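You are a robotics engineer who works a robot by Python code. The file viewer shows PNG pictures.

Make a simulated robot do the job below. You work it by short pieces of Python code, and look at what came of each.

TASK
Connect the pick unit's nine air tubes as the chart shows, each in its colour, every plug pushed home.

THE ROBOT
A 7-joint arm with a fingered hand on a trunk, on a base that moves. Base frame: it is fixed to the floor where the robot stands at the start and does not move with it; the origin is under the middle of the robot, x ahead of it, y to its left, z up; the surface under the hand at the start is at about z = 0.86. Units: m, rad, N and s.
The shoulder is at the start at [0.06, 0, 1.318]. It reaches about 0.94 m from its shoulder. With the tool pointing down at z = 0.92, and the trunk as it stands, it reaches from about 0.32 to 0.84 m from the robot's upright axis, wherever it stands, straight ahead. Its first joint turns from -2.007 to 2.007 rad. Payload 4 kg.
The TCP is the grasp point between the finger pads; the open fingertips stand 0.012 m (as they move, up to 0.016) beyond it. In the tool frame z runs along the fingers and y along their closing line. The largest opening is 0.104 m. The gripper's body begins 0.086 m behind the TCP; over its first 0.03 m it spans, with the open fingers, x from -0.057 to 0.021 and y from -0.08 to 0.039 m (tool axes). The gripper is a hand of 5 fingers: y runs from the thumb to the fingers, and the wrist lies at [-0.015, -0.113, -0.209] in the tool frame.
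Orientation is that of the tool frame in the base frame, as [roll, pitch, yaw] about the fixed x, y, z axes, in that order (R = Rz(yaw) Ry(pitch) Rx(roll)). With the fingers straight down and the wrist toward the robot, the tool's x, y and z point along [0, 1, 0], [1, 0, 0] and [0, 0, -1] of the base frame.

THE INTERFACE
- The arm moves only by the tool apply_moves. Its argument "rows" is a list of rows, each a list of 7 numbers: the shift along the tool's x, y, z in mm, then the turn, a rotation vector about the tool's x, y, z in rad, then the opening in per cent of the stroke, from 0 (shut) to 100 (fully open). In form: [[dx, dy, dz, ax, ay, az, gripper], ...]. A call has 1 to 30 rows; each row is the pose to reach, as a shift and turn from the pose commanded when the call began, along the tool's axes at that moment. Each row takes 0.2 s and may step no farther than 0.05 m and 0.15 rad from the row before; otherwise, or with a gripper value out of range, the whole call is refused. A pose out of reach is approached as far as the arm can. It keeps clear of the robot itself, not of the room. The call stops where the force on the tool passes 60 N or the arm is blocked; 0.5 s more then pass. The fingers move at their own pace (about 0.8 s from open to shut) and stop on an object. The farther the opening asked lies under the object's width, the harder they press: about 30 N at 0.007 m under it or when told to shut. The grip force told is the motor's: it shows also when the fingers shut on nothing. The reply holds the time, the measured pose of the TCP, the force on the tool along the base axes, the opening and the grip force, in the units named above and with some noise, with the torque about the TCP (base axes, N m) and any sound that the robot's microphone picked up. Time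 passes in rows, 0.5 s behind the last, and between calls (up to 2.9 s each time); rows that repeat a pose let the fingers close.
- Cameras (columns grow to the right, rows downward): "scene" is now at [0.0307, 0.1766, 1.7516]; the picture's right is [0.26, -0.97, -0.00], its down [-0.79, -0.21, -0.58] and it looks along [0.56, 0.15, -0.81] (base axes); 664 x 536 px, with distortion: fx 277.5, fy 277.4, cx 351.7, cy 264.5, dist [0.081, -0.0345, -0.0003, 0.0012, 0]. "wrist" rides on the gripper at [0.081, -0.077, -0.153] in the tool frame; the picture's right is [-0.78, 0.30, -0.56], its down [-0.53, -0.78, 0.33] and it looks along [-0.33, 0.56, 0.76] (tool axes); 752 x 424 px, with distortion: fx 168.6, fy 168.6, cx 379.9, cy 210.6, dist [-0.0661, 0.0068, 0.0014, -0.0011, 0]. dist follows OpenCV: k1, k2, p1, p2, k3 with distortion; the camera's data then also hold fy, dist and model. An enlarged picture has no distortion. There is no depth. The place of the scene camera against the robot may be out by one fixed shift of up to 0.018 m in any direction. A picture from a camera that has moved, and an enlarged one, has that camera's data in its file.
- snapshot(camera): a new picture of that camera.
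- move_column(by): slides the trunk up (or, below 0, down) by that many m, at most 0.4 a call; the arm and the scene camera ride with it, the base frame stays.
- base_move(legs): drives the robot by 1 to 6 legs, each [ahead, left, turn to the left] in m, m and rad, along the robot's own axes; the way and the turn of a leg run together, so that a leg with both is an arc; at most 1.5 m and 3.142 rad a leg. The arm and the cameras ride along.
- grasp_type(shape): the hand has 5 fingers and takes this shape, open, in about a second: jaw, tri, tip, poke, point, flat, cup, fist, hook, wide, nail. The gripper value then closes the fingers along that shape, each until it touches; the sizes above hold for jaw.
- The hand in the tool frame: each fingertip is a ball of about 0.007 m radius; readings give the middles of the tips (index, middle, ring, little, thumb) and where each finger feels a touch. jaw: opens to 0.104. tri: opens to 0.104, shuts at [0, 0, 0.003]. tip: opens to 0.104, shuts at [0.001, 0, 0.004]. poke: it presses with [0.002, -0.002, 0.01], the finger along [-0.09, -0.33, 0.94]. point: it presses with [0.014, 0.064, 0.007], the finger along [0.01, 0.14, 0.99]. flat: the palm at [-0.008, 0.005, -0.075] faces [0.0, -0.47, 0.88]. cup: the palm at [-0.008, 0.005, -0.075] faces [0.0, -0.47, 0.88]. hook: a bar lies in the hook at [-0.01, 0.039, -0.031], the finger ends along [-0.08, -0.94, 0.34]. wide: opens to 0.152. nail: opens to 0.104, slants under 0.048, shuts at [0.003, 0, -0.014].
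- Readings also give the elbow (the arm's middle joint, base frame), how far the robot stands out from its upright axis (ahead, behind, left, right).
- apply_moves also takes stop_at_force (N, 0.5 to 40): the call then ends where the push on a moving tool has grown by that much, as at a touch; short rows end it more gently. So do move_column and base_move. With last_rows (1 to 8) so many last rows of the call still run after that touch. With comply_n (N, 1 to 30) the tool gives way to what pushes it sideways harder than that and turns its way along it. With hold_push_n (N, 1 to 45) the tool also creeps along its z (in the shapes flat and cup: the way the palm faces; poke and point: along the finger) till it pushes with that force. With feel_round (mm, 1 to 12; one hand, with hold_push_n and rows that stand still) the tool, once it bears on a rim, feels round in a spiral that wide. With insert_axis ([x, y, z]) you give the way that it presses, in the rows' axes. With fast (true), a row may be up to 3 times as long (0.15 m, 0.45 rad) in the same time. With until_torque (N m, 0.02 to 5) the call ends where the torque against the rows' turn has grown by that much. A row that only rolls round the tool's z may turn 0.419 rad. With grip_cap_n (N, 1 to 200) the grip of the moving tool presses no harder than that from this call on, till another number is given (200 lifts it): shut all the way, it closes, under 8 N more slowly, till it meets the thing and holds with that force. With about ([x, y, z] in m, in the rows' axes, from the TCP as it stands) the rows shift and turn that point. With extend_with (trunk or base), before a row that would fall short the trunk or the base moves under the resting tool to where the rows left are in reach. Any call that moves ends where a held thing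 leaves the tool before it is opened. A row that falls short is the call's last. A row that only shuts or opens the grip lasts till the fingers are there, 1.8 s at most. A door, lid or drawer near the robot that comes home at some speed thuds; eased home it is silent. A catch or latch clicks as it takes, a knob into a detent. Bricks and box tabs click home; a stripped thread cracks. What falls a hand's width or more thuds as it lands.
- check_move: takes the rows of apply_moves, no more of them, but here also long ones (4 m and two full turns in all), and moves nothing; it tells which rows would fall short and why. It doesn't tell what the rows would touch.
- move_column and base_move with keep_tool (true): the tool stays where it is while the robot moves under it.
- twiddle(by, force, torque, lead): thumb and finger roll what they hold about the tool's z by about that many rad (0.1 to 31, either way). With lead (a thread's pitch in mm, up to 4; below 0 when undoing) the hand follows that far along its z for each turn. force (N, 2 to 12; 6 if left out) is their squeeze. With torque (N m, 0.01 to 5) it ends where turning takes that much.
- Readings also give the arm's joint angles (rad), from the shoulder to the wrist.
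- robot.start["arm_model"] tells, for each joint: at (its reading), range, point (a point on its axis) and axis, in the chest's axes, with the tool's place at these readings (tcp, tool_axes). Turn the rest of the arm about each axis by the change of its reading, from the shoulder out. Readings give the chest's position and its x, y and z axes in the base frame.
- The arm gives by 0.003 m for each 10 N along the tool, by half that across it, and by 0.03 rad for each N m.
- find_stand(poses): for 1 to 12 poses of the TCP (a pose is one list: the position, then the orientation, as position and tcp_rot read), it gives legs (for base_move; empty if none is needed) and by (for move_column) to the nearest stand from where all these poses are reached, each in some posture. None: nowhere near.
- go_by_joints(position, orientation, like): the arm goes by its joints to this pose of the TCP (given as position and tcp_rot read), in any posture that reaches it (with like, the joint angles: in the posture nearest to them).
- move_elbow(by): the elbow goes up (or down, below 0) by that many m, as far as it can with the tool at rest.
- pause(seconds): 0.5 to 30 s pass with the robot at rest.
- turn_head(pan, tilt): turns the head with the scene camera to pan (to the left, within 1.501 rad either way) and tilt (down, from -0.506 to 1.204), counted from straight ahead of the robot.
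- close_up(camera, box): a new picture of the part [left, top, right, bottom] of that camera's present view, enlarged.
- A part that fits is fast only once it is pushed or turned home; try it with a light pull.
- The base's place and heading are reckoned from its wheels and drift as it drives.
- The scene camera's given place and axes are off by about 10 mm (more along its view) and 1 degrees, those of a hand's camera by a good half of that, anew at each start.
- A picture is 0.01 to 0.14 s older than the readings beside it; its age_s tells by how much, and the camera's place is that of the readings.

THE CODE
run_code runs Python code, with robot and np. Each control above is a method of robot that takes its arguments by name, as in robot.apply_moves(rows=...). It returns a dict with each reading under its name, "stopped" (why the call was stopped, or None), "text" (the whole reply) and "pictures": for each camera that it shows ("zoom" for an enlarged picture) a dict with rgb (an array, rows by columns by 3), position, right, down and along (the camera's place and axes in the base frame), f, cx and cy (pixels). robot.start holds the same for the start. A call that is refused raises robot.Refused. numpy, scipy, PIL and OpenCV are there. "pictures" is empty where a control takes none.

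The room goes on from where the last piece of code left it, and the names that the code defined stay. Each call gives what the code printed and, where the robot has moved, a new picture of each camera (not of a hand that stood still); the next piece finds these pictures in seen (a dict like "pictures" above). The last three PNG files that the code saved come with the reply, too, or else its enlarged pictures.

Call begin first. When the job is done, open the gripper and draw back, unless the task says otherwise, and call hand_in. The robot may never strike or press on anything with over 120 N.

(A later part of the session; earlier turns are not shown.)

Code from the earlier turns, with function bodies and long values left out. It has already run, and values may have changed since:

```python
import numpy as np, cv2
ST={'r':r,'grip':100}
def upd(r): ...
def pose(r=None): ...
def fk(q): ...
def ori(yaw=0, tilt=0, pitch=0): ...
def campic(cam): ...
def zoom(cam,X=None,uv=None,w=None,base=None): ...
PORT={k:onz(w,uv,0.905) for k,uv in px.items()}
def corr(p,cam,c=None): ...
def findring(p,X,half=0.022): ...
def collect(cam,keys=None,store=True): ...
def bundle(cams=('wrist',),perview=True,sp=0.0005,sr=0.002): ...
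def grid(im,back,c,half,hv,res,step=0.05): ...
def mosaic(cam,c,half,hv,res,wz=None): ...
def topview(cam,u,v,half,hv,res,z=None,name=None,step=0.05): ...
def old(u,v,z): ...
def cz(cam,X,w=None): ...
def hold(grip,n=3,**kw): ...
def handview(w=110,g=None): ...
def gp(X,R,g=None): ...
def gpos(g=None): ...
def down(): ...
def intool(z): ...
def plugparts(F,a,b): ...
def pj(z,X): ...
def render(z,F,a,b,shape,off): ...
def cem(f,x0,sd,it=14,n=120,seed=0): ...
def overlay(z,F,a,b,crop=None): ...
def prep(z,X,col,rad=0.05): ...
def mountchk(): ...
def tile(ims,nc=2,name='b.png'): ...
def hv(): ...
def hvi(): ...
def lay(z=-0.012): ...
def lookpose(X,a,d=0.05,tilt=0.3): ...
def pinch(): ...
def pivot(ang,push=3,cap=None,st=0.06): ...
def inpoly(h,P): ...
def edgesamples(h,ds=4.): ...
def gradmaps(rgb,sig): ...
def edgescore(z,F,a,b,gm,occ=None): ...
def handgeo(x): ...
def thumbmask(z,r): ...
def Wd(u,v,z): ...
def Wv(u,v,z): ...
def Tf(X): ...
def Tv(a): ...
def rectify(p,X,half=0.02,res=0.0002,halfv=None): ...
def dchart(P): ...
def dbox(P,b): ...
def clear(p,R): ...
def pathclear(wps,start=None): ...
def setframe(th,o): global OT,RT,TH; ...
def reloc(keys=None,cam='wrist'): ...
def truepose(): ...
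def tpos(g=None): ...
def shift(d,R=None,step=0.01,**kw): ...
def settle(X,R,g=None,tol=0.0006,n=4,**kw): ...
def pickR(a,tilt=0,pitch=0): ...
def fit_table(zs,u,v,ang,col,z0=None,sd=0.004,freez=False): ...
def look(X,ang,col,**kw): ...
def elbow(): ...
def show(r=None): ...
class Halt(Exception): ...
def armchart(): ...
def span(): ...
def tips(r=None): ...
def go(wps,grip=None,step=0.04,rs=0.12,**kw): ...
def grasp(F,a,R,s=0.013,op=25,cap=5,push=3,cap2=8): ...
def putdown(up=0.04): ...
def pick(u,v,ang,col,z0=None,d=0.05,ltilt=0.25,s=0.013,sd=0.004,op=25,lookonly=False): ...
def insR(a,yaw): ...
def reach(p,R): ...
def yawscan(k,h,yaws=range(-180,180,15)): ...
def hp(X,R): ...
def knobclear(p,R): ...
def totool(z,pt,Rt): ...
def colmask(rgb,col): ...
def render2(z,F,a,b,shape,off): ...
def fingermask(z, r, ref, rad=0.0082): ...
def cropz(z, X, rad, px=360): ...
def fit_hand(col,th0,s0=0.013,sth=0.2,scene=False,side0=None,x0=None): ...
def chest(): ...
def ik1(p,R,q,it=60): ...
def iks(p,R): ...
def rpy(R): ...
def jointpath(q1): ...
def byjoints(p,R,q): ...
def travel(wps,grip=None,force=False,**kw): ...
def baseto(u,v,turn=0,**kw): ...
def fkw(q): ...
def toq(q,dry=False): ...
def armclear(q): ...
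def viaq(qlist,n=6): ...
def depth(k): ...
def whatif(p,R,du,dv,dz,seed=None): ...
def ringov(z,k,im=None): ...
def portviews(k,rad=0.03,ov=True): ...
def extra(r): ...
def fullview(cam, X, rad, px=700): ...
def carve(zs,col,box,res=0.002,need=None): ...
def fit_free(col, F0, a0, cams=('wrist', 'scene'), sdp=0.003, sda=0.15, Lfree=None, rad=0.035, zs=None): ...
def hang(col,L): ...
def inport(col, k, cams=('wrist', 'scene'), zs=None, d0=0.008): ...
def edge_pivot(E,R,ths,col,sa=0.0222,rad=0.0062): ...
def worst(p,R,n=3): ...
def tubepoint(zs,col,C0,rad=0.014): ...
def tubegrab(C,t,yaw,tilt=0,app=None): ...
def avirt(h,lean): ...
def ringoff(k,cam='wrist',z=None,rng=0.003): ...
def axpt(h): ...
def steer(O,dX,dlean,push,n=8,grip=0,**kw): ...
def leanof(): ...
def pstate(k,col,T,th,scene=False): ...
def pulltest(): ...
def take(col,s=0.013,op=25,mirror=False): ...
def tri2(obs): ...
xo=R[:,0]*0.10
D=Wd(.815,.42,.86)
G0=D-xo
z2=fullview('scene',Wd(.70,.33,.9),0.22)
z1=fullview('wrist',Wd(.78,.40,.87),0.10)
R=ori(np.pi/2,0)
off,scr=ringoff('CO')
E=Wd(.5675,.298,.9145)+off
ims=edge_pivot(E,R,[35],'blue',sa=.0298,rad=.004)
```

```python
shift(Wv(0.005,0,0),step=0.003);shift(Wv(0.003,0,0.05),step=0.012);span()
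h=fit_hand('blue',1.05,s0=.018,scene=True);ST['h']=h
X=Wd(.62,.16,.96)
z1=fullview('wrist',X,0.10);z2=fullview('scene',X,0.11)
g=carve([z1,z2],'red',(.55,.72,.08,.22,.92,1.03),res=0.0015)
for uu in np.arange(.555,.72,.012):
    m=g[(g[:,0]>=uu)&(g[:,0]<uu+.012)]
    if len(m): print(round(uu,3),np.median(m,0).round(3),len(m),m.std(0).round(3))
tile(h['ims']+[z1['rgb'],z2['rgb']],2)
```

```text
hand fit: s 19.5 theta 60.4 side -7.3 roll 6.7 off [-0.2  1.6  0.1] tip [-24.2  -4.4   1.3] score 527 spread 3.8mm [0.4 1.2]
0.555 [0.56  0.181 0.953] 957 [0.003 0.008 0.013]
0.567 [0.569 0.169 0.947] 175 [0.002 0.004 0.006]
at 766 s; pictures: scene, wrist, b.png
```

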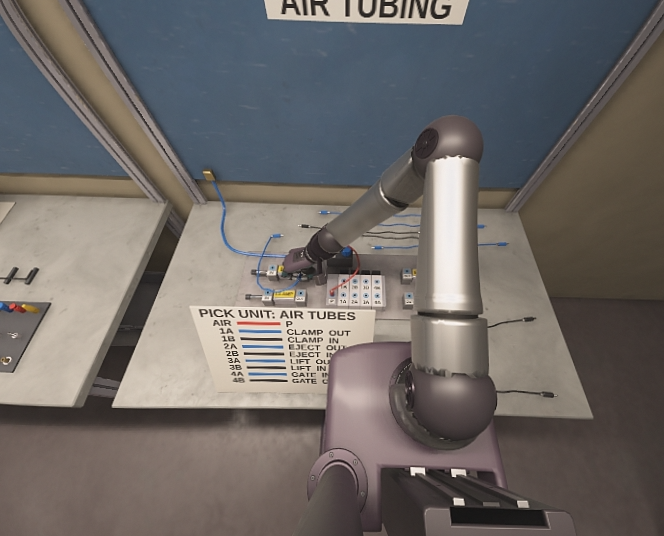

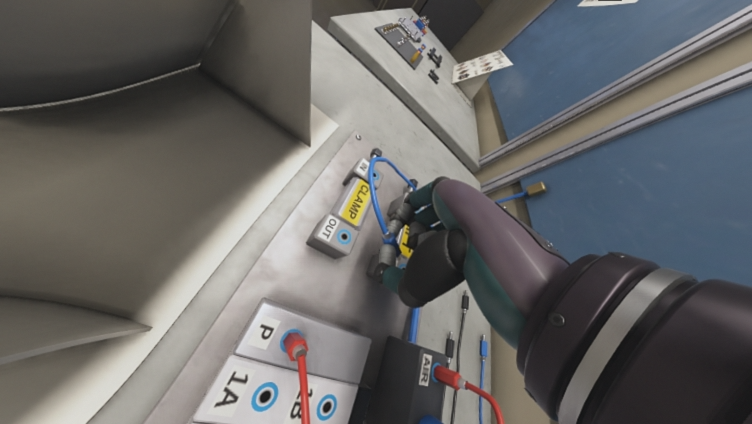

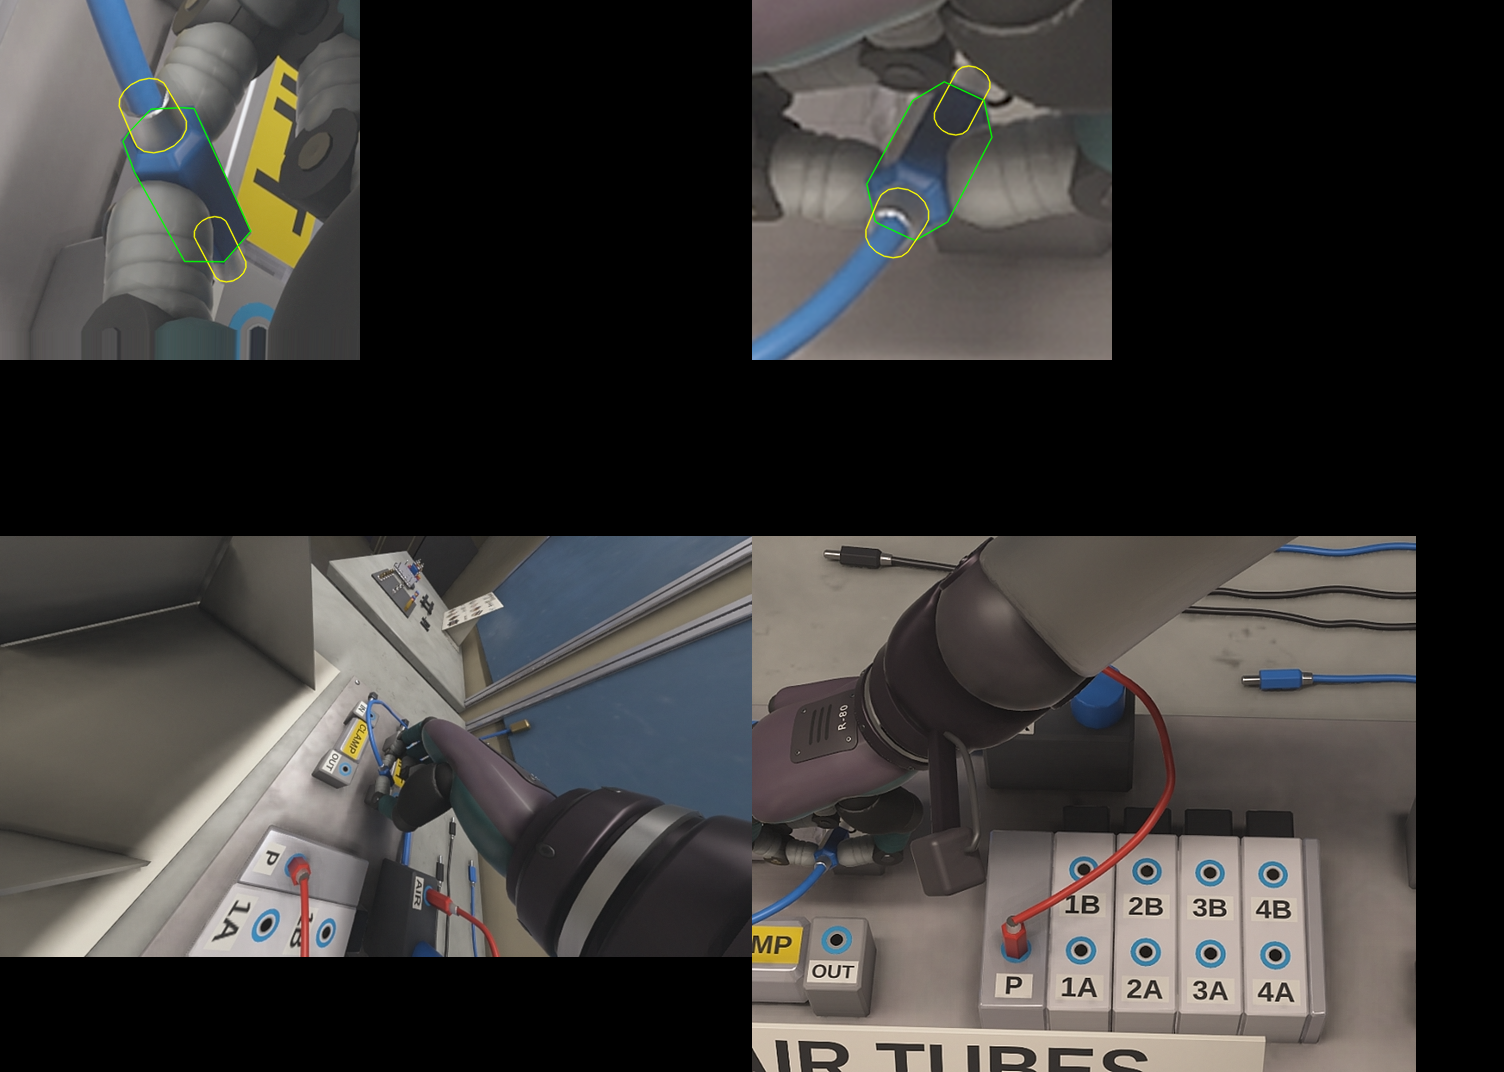

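```python
def over(k,col,yaw,lean=47,via=(),scene=True,h1=0.018):
    h=ST['h'];R=insR(avirt(h,min(h['th'],np.radians(lean))),np.radians(yaw))
    travel([hp(X,R if Rv is None else Rv) for X,Rv in via]+[hp(PORT[k]+[0,0,h1],R)],step=0.02)
    if not span(): raise Halt('lost')
    h=fit_hand(col,h['th'],s0=h['s'],scene=scene);ST['h']=h
    R=insR(avirt(h,min(h['th'],np.radians(lean))),np.radians(yaw))
    off,scr=ringoff(k)
    if scr<12: off=ST.get('off',np.zeros(3))
    settle(PORT[k]+off+[0,0,0.005],R,g=h['tip'],stop_at_force=3)
    h=fit_hand(col,h['th'],s0=h['s'],scene=scene);ST['h']=h
    o2,s2=ringoff(k)
    if s2>15 and np.linalg.norm(o2-off)<0.002: off=o2
    ST.update(off=off,T=PORT[k]+off,Rins=R,k=k,col=col,yaw=yaw);depth(k);show();print(clear(*pose()))
    tile((h['ims'] if scene else [h['im']])+portviews(k),4)
h=ST['h'];R=insR(avirt(h,np.radians(47)),np.radians(90))
print(pathclear([hp(Wd(.58,.298,.945),R),hp(PORT['CO']+[0,0,0.002],R)]))
ST['off']=off
over('CO','blue',90,via=[(Wd(.58,.298,.945),None)])
```

```text
{'chart': 0.045, 'wall': 0.187, 'table': 0.07, 'unit': 0.017, 'plugs': 0.017}
hand fit: s 17.7 theta 57.6 side -9.8 roll 4.1 off [-0.4 -0.1 -0.7] tip [-21.3  -7.1   1. ] score 594 spread 0.5mm [ 0.7 -0. ]
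ring CO wrist off mm 0.7 -1.0 score 22.6
hand fit: s 17.7 theta 58.3 side -7.9 roll 5.6 off [-0.  -0.2 -0.1] tip [-22.3  -6.    0.7] score 537 spread 0.7mm [1.7 0.9]
ring CO wrist off mm -0.1 -2.9 score 20.6
tip-port mm [ 1.5 -1.2  5.3] F [ 0.1 -0.5  0.3] T [-0.03, -0.01, 0.0] 
G [0.5501 0.2983 0.9498] F [0.4, -0.4, 0.3] elbow [0.586 0.042 1.352] arm-chart 0.157 q [-0.124, 1.419, 0.328, 1.323, -2.424, -1.136, 1.499] 
{'chart': 0.137, 'wall': 0.209, 'table': 0.073, 'unit': 0.019, 'plugs': 0.013}
at 772 s; pictures: scene, wrist, b.png
```

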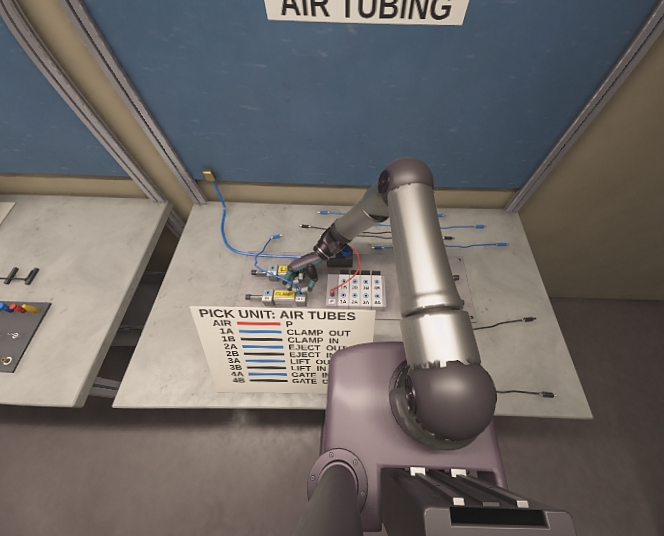

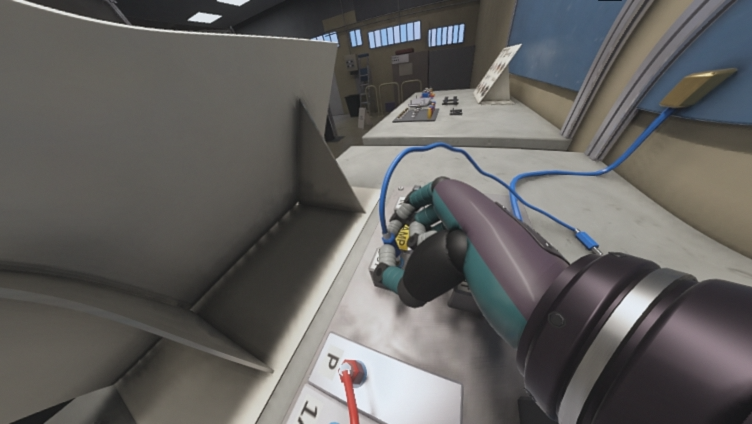

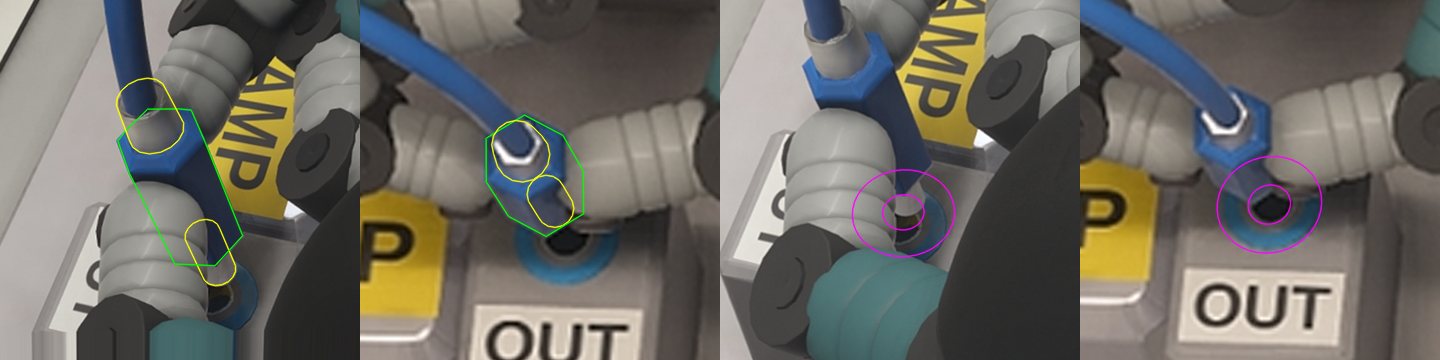

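```python
_ringoff0=ringoff
def ringoff(k,cam='wrist',z=None,rng=0.004):
    X=PORT[k];z=z or cropz(cz(cam,X),X,0.02)
    o,s=_ringoff0(k,cam,z,rng);d=X+o-z['position'];d/=np.linalg.norm(d);o=o-d*(o@d);return o,s
def enter():
    k,col,T=ST['k'],ST['col'],ST['T'];h=ST['h']
    R=insR(avirt(h,min(h['th'],np.radians(leanof()))),np.radians(ST['yaw']))
    settle(T+[0,0,0.002],ST['Rins'],g=h['tip'],stop_at_force=3);depth(k)
    r=shift(np.array([0,0,-0.005]),step=0.001,stop_at_force=3.5);print((r['stopped'] or '')[:20]);depth(k)
    r=hold(0,3,hold_push_n=3,insert_axis=down());d=Tv(tpos(h['tip'])-T)*1000;print('tip-T',d.round(1),Tv(r['force']).round(1))
    return d
def standup(dl=7,push=4):
    k,col,T=ST['k'],ST['col'],ST['T'];h=ST['h']
    O=axpt(h);dX=T-tpos(O);dX[2]=0;print('steer',(Tv(dX)*1000).round(1));l0=leanof()
    r=steer(O,dX,np.radians(dl),push,n=max(4,int(np.linalg.norm(dX)/0.0013)));print(r['stopped'],extra(r));tips()
    if not span(): raise Halt('lost')
    r=hold(0,3,hold_push_n=push+1,insert_axis=down())
    h=pstate(k,col,T,np.radians(l0-dl),scene=True);return h
off,scr=ringoff('CO');print(Tv(off)*1000);ST['off']=off;ST['T']=PORT['CO']+off
d=enter()
ims=portviews('CO',ov=False)
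if d[2]<-1.5:
    h=standup();ims+=h['ims']
tile(ims,4)
```

```text
ring CO wrist off mm -0.1 -2.9 score 20.6
[-0.3651 -2.2288 -1.1829]
tip-port mm [ 0.2 -2.9  1.1] F [ 0.2 -0.5  0.8] T [0.01, 0.02, -0.03] 

tip-port mm [ 0.  -2.8 -2.5] F [-0.7  1.1  3.6] T [0.03, -0.04, 0.03] 
tip-T [ 0.6 -0.6 -1.5] [-0.1  1.2  2.5]
at 777 s; pictures: scene, wrist, b.png
```

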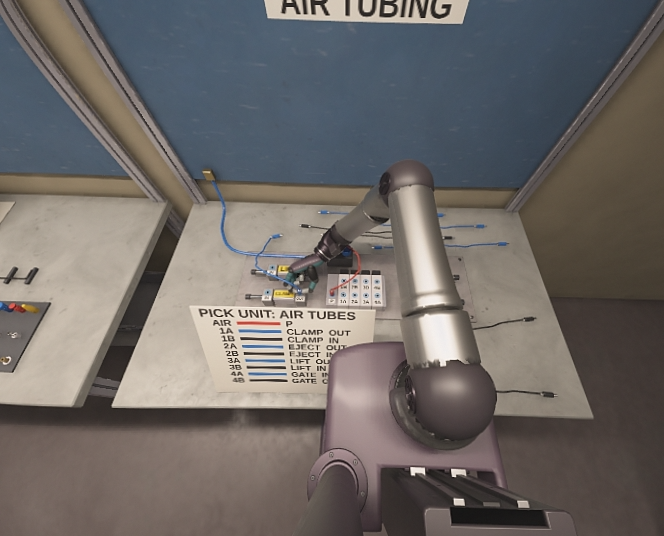

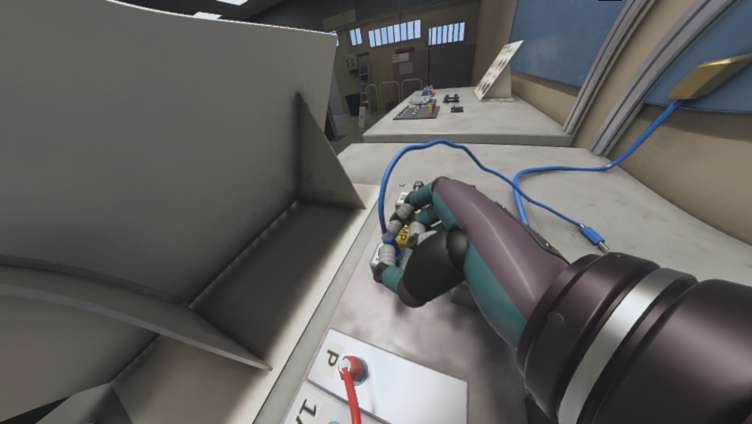

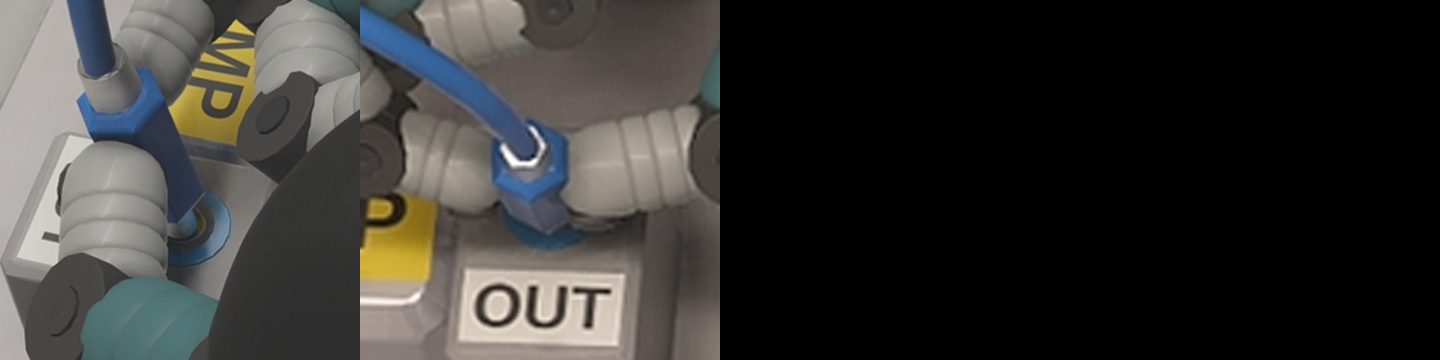

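```python
h=standup()
tile(h['ims']+portviews('CO',ov=False),4)
```

```text
steer [5.1 1.3 0. ]
None []
w 0.0064 gf 8.5 F [-2.7, -1.6, 3.5] i [3.0, 9.7, -13.8] t [4.9, -13.3, -14.9] touch [2.1, 3.9, -11.1] [2.9, -7.8, -11.2] 
hand fit: s 16.8 theta 44.1 side -6.5 roll 1.7 off [-0.8 -0.1 -0.8] tip [-17.1  -4.8   5.7] score 493 spread 0.3mm [0.4 0.8]
 lean 40.0 plug axis [ 0.071  0.055 -0.996] incl 5.2 tip-T [-0.4  1.7 -1.8] O-T [-2.4  0.1 26.9] F [-1.4  1.   4.6] unit 0.014
at 780 s; pictures: scene, wrist, b.png
```

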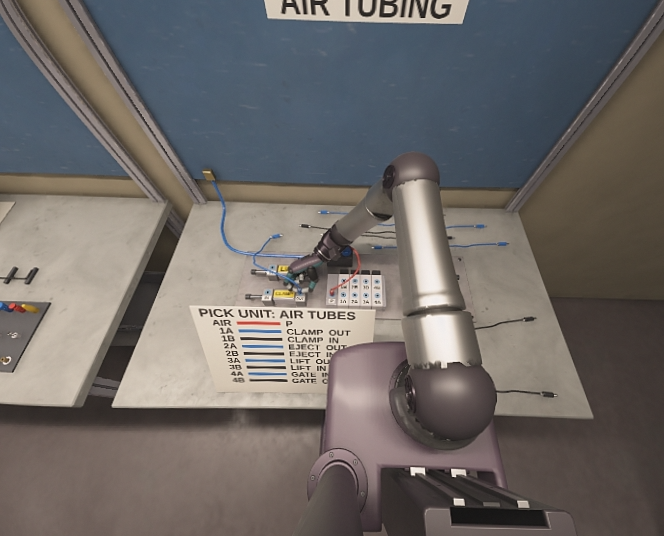

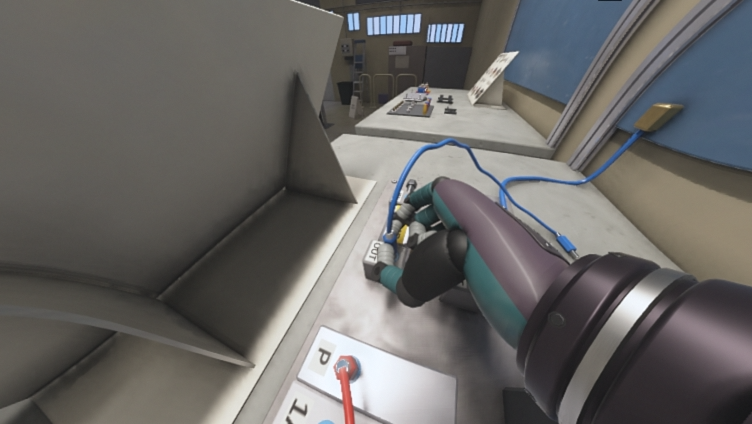

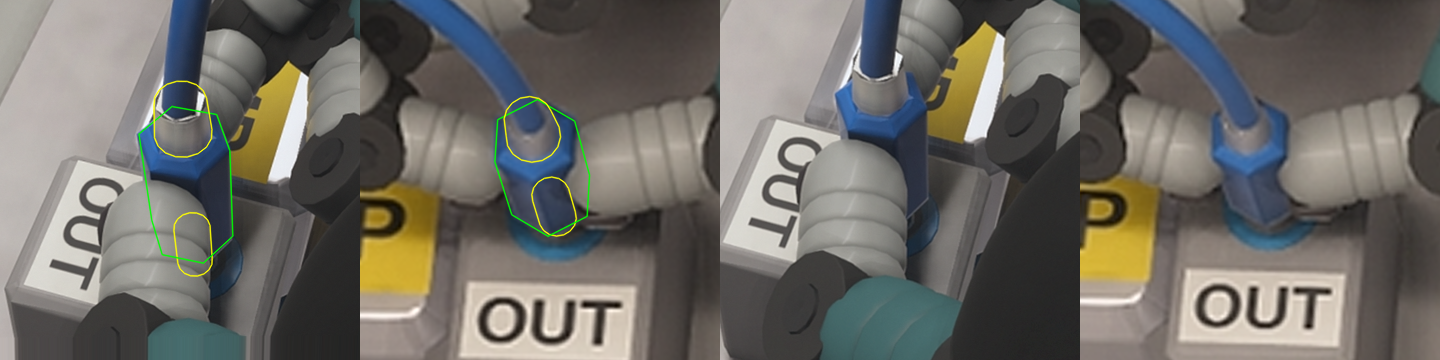

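```python
def standup(dl=7,push=4,tip=False,scene=True,gain=1.0):
    k,col,T=ST['k'],ST['col'],ST['T'];h=ST['h']
    O=axpt(h);dX=((tpos(h['tip']) if tip else T)-tpos(O))*gain;dX[2]=0;print('steer',(Tv(dX)*1000).round(1));l0=leanof()
    r=steer(O,dX,np.radians(dl),push,n=max(4,int(np.linalg.norm(dX)/0.0013)));print(r['stopped'],extra(r))
    if not span(): raise Halt('lost')
    r=hold(0,3,hold_push_n=push+1,insert_axis=down())
    h=pstate(k,col,T,np.radians(l0-dl),scene=scene);return h
h=standup(4,5,tip=True)
f=inport('blue','CO',d0=0.005)
tile(h['ims']+f['ims'],4)
```

```text
steer [2.  1.6 0. ]
None []
hand fit: s 16.2 theta 33.9 side -7.1 roll 6.7 off [-2.  -0.  -1.3] tip [-13.7  -5.4   7.9] score 597 spread 4.8mm [0.3 1.5]
 lean 36.1 plug axis [-0.037  0.042 -0.998] incl 3.2 tip-T [ 0.1  2.7 -5.2] O-T [ 1.1  1.5 22.9] F [-3.  -2.1  3.6] unit 0.013
CO depth 5.0 mm, top leans u 3.0 v -1.8 deg, roll -8, off [-0.2 -0.1] score 427
at 782 s; pictures: scene, wrist, b.png
```

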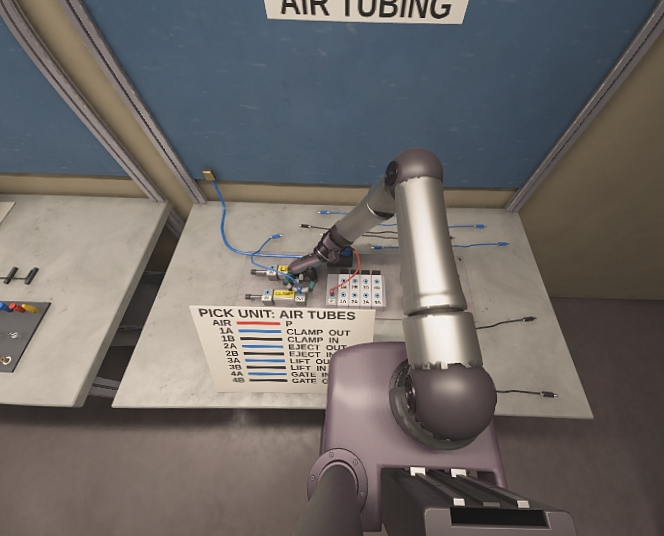

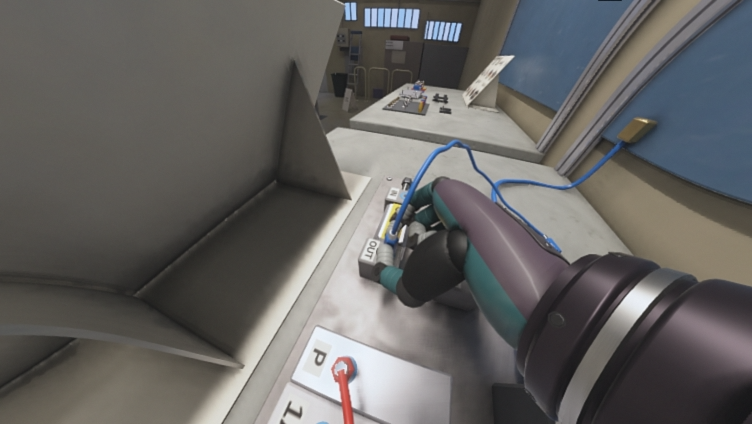

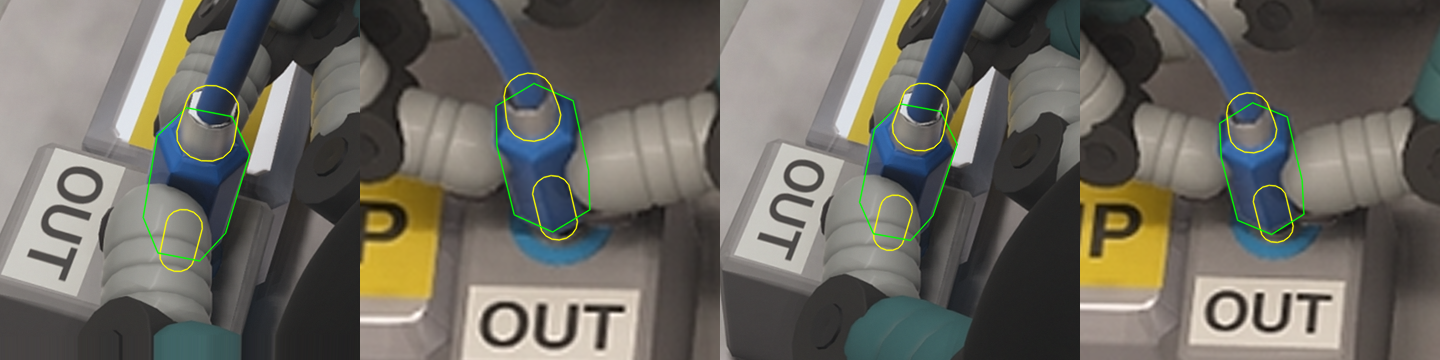

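```python
def home(maxp=20):
    k,col=ST['k'],ST['col'];snap_=False
    r=hold(0,4,grip_cap_n=16);f=np.array(r['force']);f[2]=0
    if np.linalg.norm(f)>1.5:
        r=steer(axpt(ST['h']),f*0.0003,0,5,n=2)
    for push,n in ((11,5),(18,6),(maxp,5)):
        r=hold(0,n,hold_push_n=push,insert_axis=down());e=extra(r);print(push,r['stopped'],e,end=' ');depth(k)
        if any('snap' in s or 'click' in s for s in e): snap_=True;break
        if not span(): break
    return snap_
ok=home();print(ok)
f=inport('blue','CO',d0=0.01)
tile(f['ims']+portviews('CO',ov=False),4)
```

```text
11 None [] tip-port mm [-2.4  0.7 -7.5] F [-6.2 -0.7  8.7] T [0.04, -0.11, -0.04] 
18 None [] tip-port mm [ -4.3  -0.1 -13.1] F [-8.1 -1.5 13.9] T [0.09, -0.2, -0.07] 
20 None [] tip-port mm [ -5.    0.5 -17. ] F [-12.3  -0.7  14.8] T [0.17, -0.28, -0.04] 
False
CO depth 5.8 mm, top leans u 8.8 v 3.4 deg, roll -23, off [ 0.7 -0.4] score 632
at 789 s; pictures: scene, wrist, b.png
```

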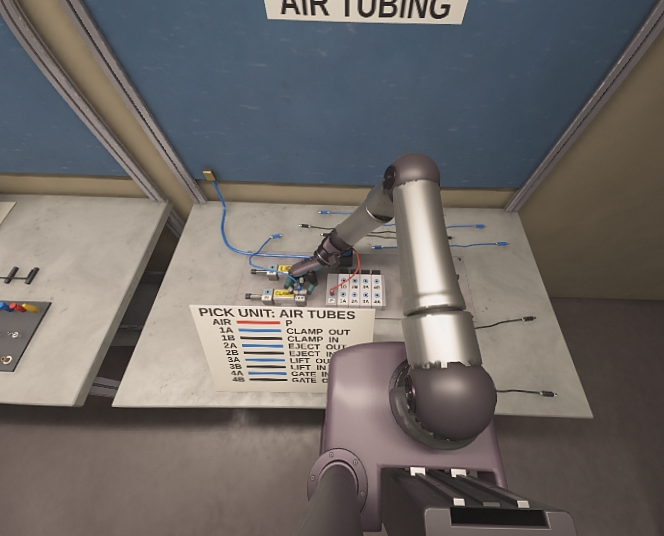

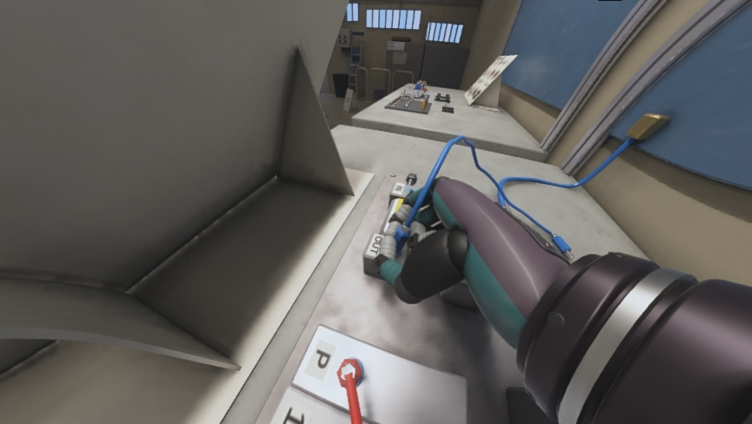

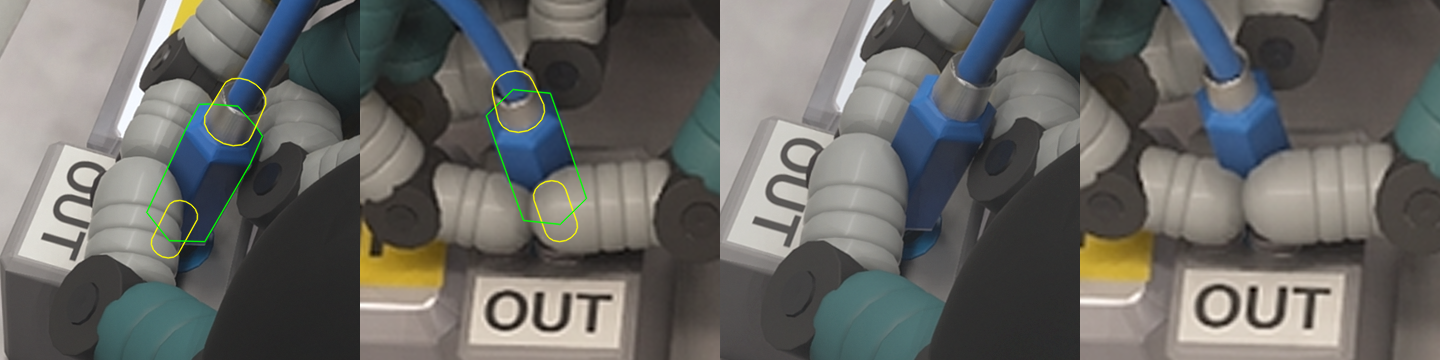

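```python
tips()
r=shift(Wv(-0.002,0,0.003),step=0.002);print(Tv(r['force']))
hold(24,4);tips()
r=shift(Wv(0,0,0.004),step=0.002)
f=inport('blue','CO',d0=0.006);show()
tile(f['ims']+portviews('CO',ov=False),4)
```

```text
w 0.0046 gf 16.2 F [-10.2, -6.9, 14.8] i [3.9, 5.7, -14.9] t [6.4, -6.4, -19.0] touch [2.3, 4.1, -16.2] [3.4, -3.1, -18.8] ('OTHERS', [[-0.0029, 0.0047, -0.0353], None, None])
[-8.6605 -0.6374  7.7   ]
w 0.026 gf 0.0 F [2.6, 0.6, 0.4] i [2.2, 19.6, -13.9] t [1.3, -19.8, -15.0] touch None None ('OTHERS', [[-0.0039, 0.0031, -0.0265], None, None])
CO depth 5.4 mm, top leans u -2.6 v 3.0 deg, roll -12, off [-0.6 -0.4] score 754
G [0.5508 0.2974 0.9281] F [0.3, -0.6, -0.1] elbow [0.586 0.034 1.365] arm-chart 0.157 q [-0.101, 1.379, 0.347, 1.438, -2.384, -0.918, 1.328]
at 793 s; pictures: scene, wrist, b.png
```

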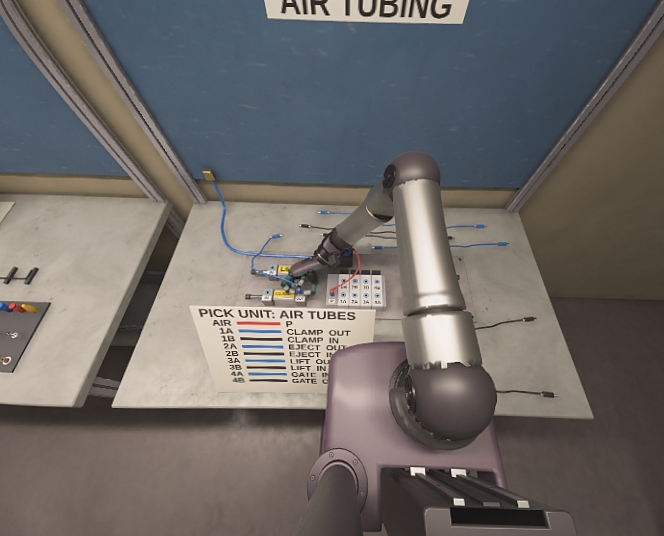

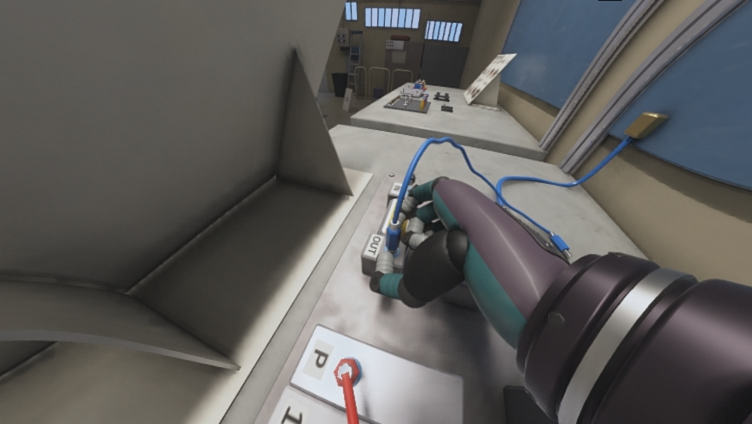

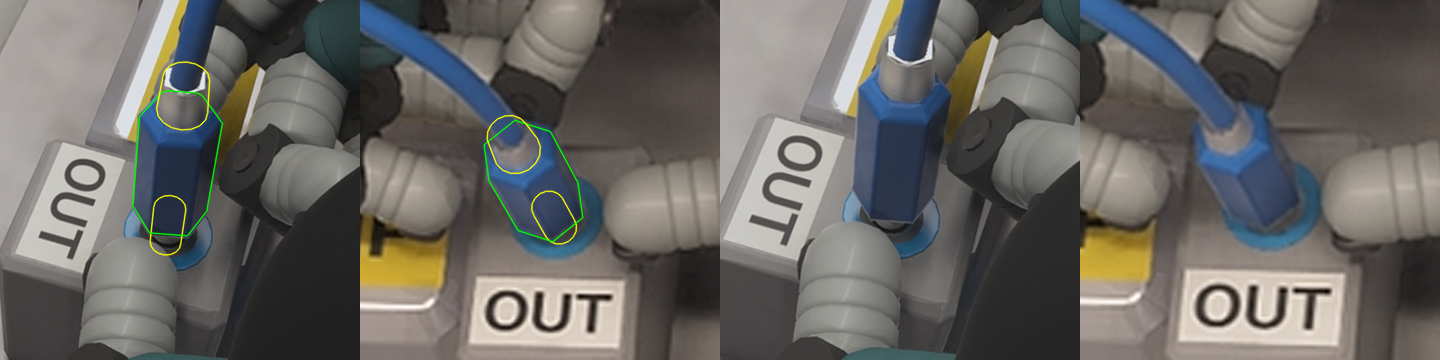

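```python
GC=np.array([0.0035,-0.0015,-0.0143])
def perp(h,g=GC):
    a=h['a'];n=np.array([a[2],0,-a[0]]);n/=np.linalg.norm(n);d=h['F']-g
    return d@n,d@a,(d-(d@a)*a)[1]
R=ori(np.pi/2,np.radians(33))
X=f['Fw']-0.016*f['aw']+Wv(0,-0.0005,0)
settle(X,R,g=GC+0.001*np.array([.84,0,.54]),stop_at_force=3)
h=fit_hand('blue',np.radians(35),s0=0.016,scene=True);print(np.round(perp(h),4))
f=inport('blue','CO',d0=0.006);pt,Rt=truepose();print(np.round(perp(dict(F=Rt.T@(f['Fw']-pt),a=Rt.T@f['aw'])),4))
tile(h['ims']+f['ims'],4)
```

```text
hand fit: s 17.9 theta 35.2 side -1.0 roll 14.7 off [ 1.3 -0.4  0.9] tip [-14.2  -1.   10.9] score 640 spread 0.3mm [-0.3  0.6]
[0.0001 0.0188 0.0011]
CO depth 6.1 mm, top leans u -2.6 v 3.3 deg, roll -9, off [-0.  -0.3] score 619
[-0.      0.0176  0.    ]
at 796 s; pictures: scene, wrist, b.png
```

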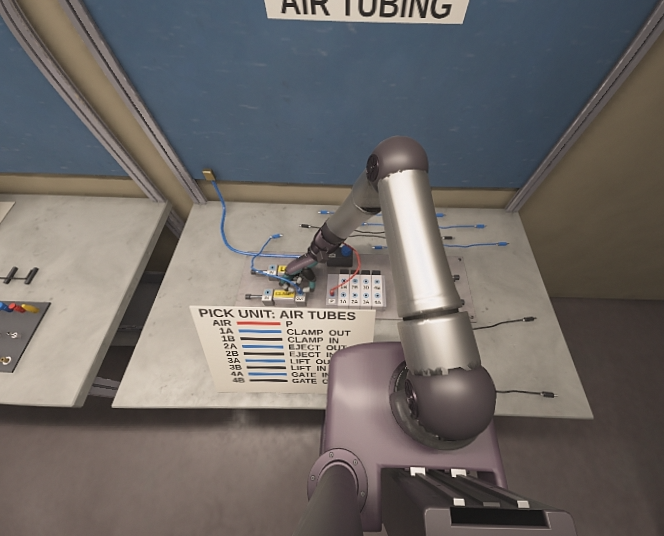

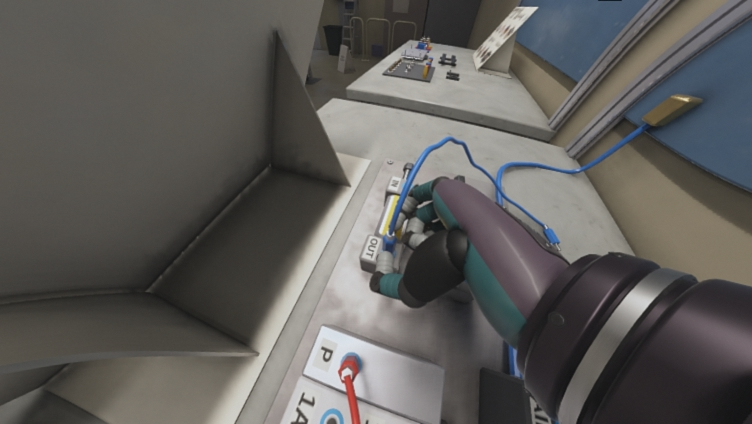

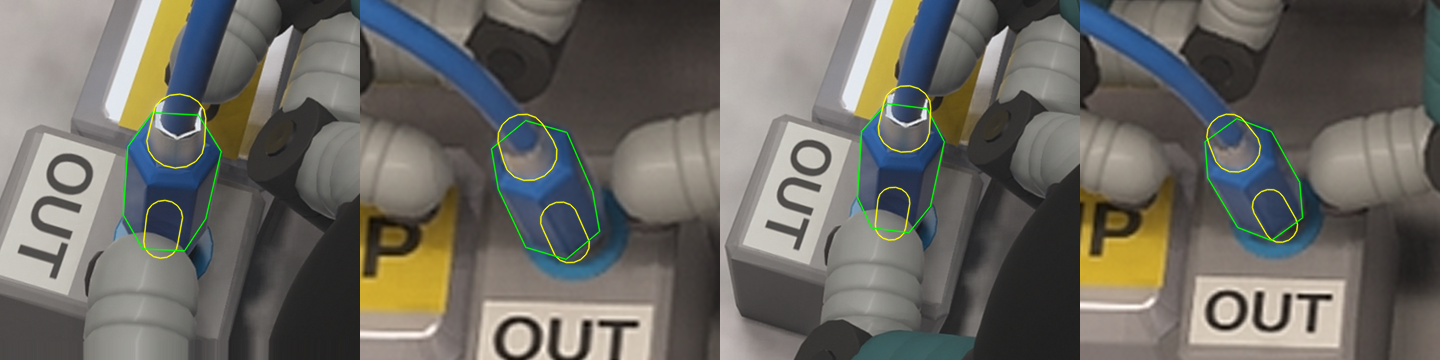

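```python
def gap():
    f=np.array(ST['r']['fingertips']);return np.linalg.norm(f[0]-f[4])*1000
shift(Wv(0.001,0,-0.0015),step=0.002)
r=hold(0,3,grip_cap_n=16);r=hold(0,3);tips()
h=fit_hand('blue',np.radians(34),s0=0.016,scene=True);ST['h']=h;print(np.round(perp(h),4),gap());ims=h['ims']
def home(maxp=20):
    k,col=ST['k'],ST['col'];g0=gap()
    for push,n in ((8,3),(12,3),(16,3),(18,3),(maxp,3),(maxp,3)):
        r=hold(0,n,hold_push_n=push,insert_axis=down());e=extra(r);print(push,r['stopped'],e,'gap %.1f'%gap(),end=' ');d=depth(k)
        if any('snap' in s or 'click' in s for s in e): return True
        if gap()<g0-2.5 or np.linalg.norm(r['force'][:2])>6 or d[2]<-17: return False
    return False
ok=home();print(ok);tips()
f=inport('blue','CO',d0=0.01)
tile(ims+f['ims'],4)
```

```text
w 0.0054 gf 16.4 F [-0.2, 0.6, 2.8] i [3.7, 8.7, -13.1] t [3.0, -13.4, -15.1] touch [0.2, 4.2, -9.9] [0.2, -7.5, -10.3] 
hand fit: s 16.1 theta 34.6 side -2.6 roll -0.9 off [0.1 0.4 0.1] tip [-12.5  -3.2   9.1] score 553 spread 0.6mm [0.3 0.1]
[ 0.0002  0.0164 -0.0005] 22.20135131022434
8 None [] gap 22.4 tip-port mm [ 0.7 -0.6 -6.7] F [ 0.2 -0.7  6.3] T [0.03, -0.02, 0.01] 
12 None [] gap 22.9 tip-port mm [ 2.3 -0.6 -6.2] F [-0.9 -0.1 10. ] T [0.02, -0.04, -0.01] 
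16 None [] gap 22.9 tip-port mm [  0.7  -2.1 -12. ] F [-0.9 -0.7  6.6] T [0.02, -0.02, 0.0] 
18 None [] gap 22.6 tip-port mm [  1.7  -1.5 -17.7] F [ 0.9 -2.   9.4] T [-0.01, -0.07, 0.01] 
False
w 0.0069 gf 16.2 F [1.8, -1.3, 9.4] i [4.1, 9.5, -13.8] t [2.6, -13.0, -15.1] touch [0.1, 4.1, -8.5] [-0.4, -8.6, -9.2] 
CO depth 10.4 mm, top leans u 2.7 v 1.7 deg, roll -22, off [-0.4  0.4] score 494
at 804 s; pictures: scene, wrist, b.png
```

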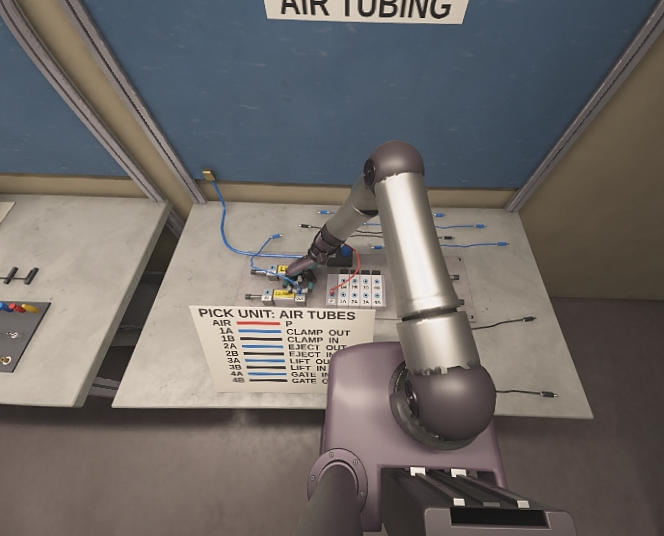

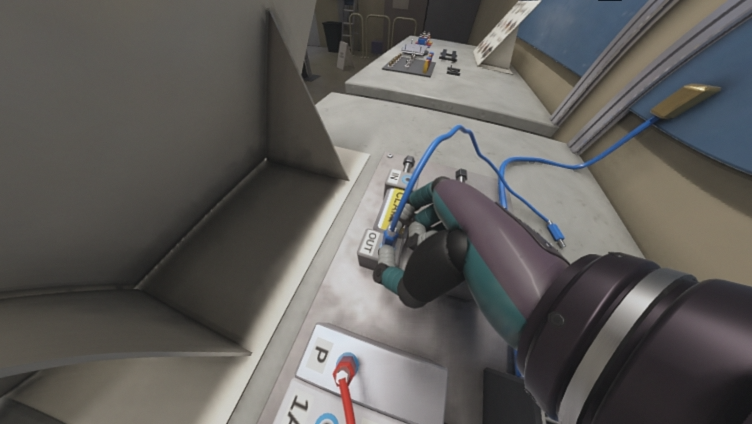

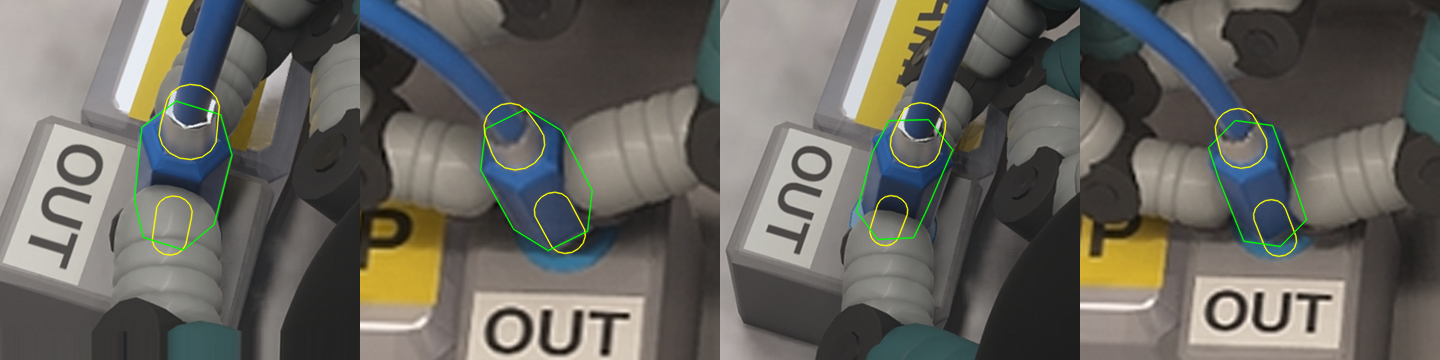

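```python
shift(Wv(0,0,0.002),step=0.002)
hold(24,3)
f=inport('blue','CO',d0=0.01)
R=ori(np.pi/2,np.radians(28))
X=f['Fw']-0.0355*f['aw']
settle(X,R,g=GC,stop_at_force=3)
f=inport('blue','CO',d0=0.01);pt,Rt=truepose();hh=dict(F=Rt.T@(f['Fw']-pt),a=Rt.T@f['aw']);print(np.round(perp(hh),4))
r=hold(0,4,grip_cap_n=14);tips();print(gap())
tile(f['ims']+portviews('CO',ov=False,rad=0.04),4)
```

```text
CO depth 9.8 mm, top leans u 0.1 v 2.1 deg, roll -4, off [ 0.7 -0.4] score 656
CO depth 7.7 mm, top leans u 0.4 v 0.9 deg, roll -5, off [-0.  -0.1] score 583
[ 0.0002  0.0332 -0.0014]
w 0.0015 gf 4.8 F [0.7, -0.9, 2.0] i [3.2, 5.3, -14.0] t [2.8, -12.6, -15.0] touch None [-0.8, -6.4, -6.3] 
17.93237296065415
at 813 s; pictures: scene, wrist, b.png
```

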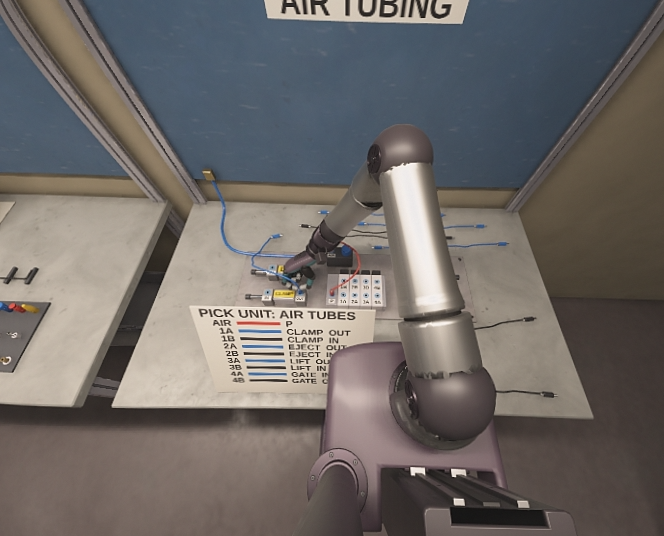

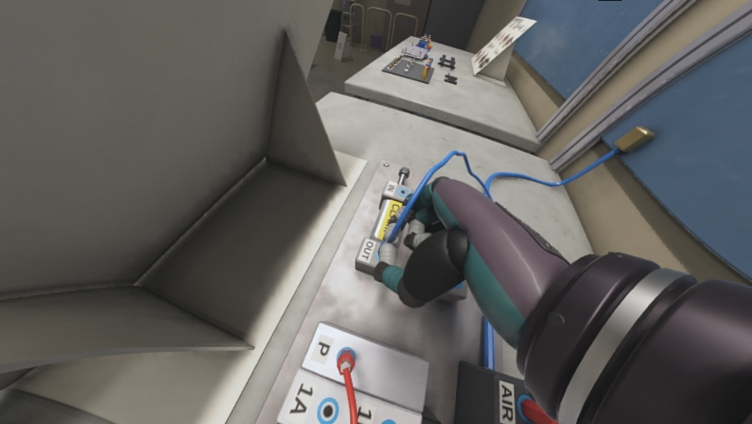

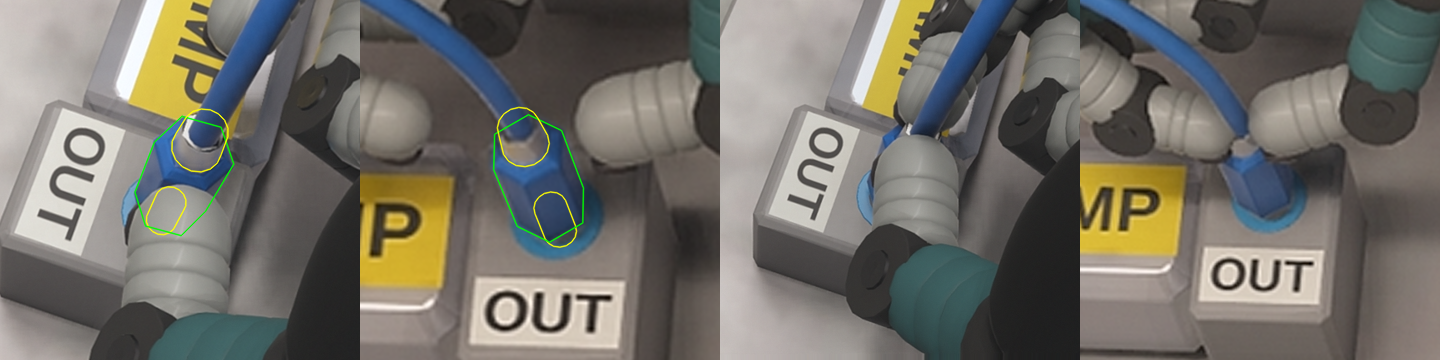

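```python
shift(Wv(0,0,0.003),step=0.001);r=hold(0,3);tips();print(gap())
ims=portviews('CO',ov=False,rad=0.04)
g0=gap();z0=Tf(tpos(GC))[2]-Tf(PORT['CO'])[2];print('G height',z0)
for push,n in ((4,3),(8,3),(12,3),(15,3),(18,3)):
    r=hold(0,n,hold_push_n=push,insert_axis=down());e=extra(r);d=Tv(tpos(GC)-PORT['CO'])*1000;print(push,r['stopped'],e,'gap %.1f'%gap(),d.round(1),Tv(r['force']).round(1));tips()
    if any('snap' in s for s in e) or gap()>g0+4 or d[2]<26 or np.linalg.norm(r['force'][:2])>6: break
tile(ims+portviews('CO',ov=False,rad=0.04),4)
```

```text
w 0.0 gf 6.4 F [0.2, -0.1, -1.6] i [4.3, 4.7, -12.0] t [2.7, -9.9, -15.4] touch None None 
15.075808436034203
G height 0.04057305295731617
4 None [] gap 14.2 [ 0.9  0.3 39. ] [-1.1  0.7  4. ]
w 0.0 gf 13.6 F [-1.3, 0.0, 4.0] i [5.0, 5.0, -12.6] t [3.5, -8.8, -15.8] touch [-0.1, 2.2, -7.5] None 
8 None [] gap 14.3 [ 0.9  0.3 39.2] [-1.3  0.8  7. ]
w 0.0 gf 13.6 F [-1.5, 0.0, 7.0] i [4.1, 5.2, -12.9] t [3.5, -8.8, -15.8] touch [-0.8, 1.8, -7.4] None 
12 None [] gap 14.3 [ 0.6  0.7 38.5] [-0.4  1.2 10.4]
w 0.0 gf 14.0 F [-1.0, 0.8, 10.4] i [4.1, 5.2, -12.9] t [3.5, -8.8, -15.8] touch [-0.7, 2.3, -6.4] None 
15 None [] gap 15.2 [ 1.   3.3 37.3] [ 0.2  0.8 14.6]
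w 0.0014 gf 14.3 F [-0.3, 0.8, 14.6] i [4.1, 5.2, -12.9] t [3.5, -9.6, -16.3] touch [-0.4, 2.1, -7.8] None 
18 None ['heard: snap'] gap 15.2 [ 2.2 -0.  34.1] [ 0.3 -1.2 10.2]
w 0.0008 gf 14.6 F [0.9, -0.9, 10.2] i [4.1, 5.2, -12.9] t [3.5, -9.6, -16.3] touch [-0.5, 2.5, -8.8] None
at 820 s; pictures: scene, wrist, b.png
```

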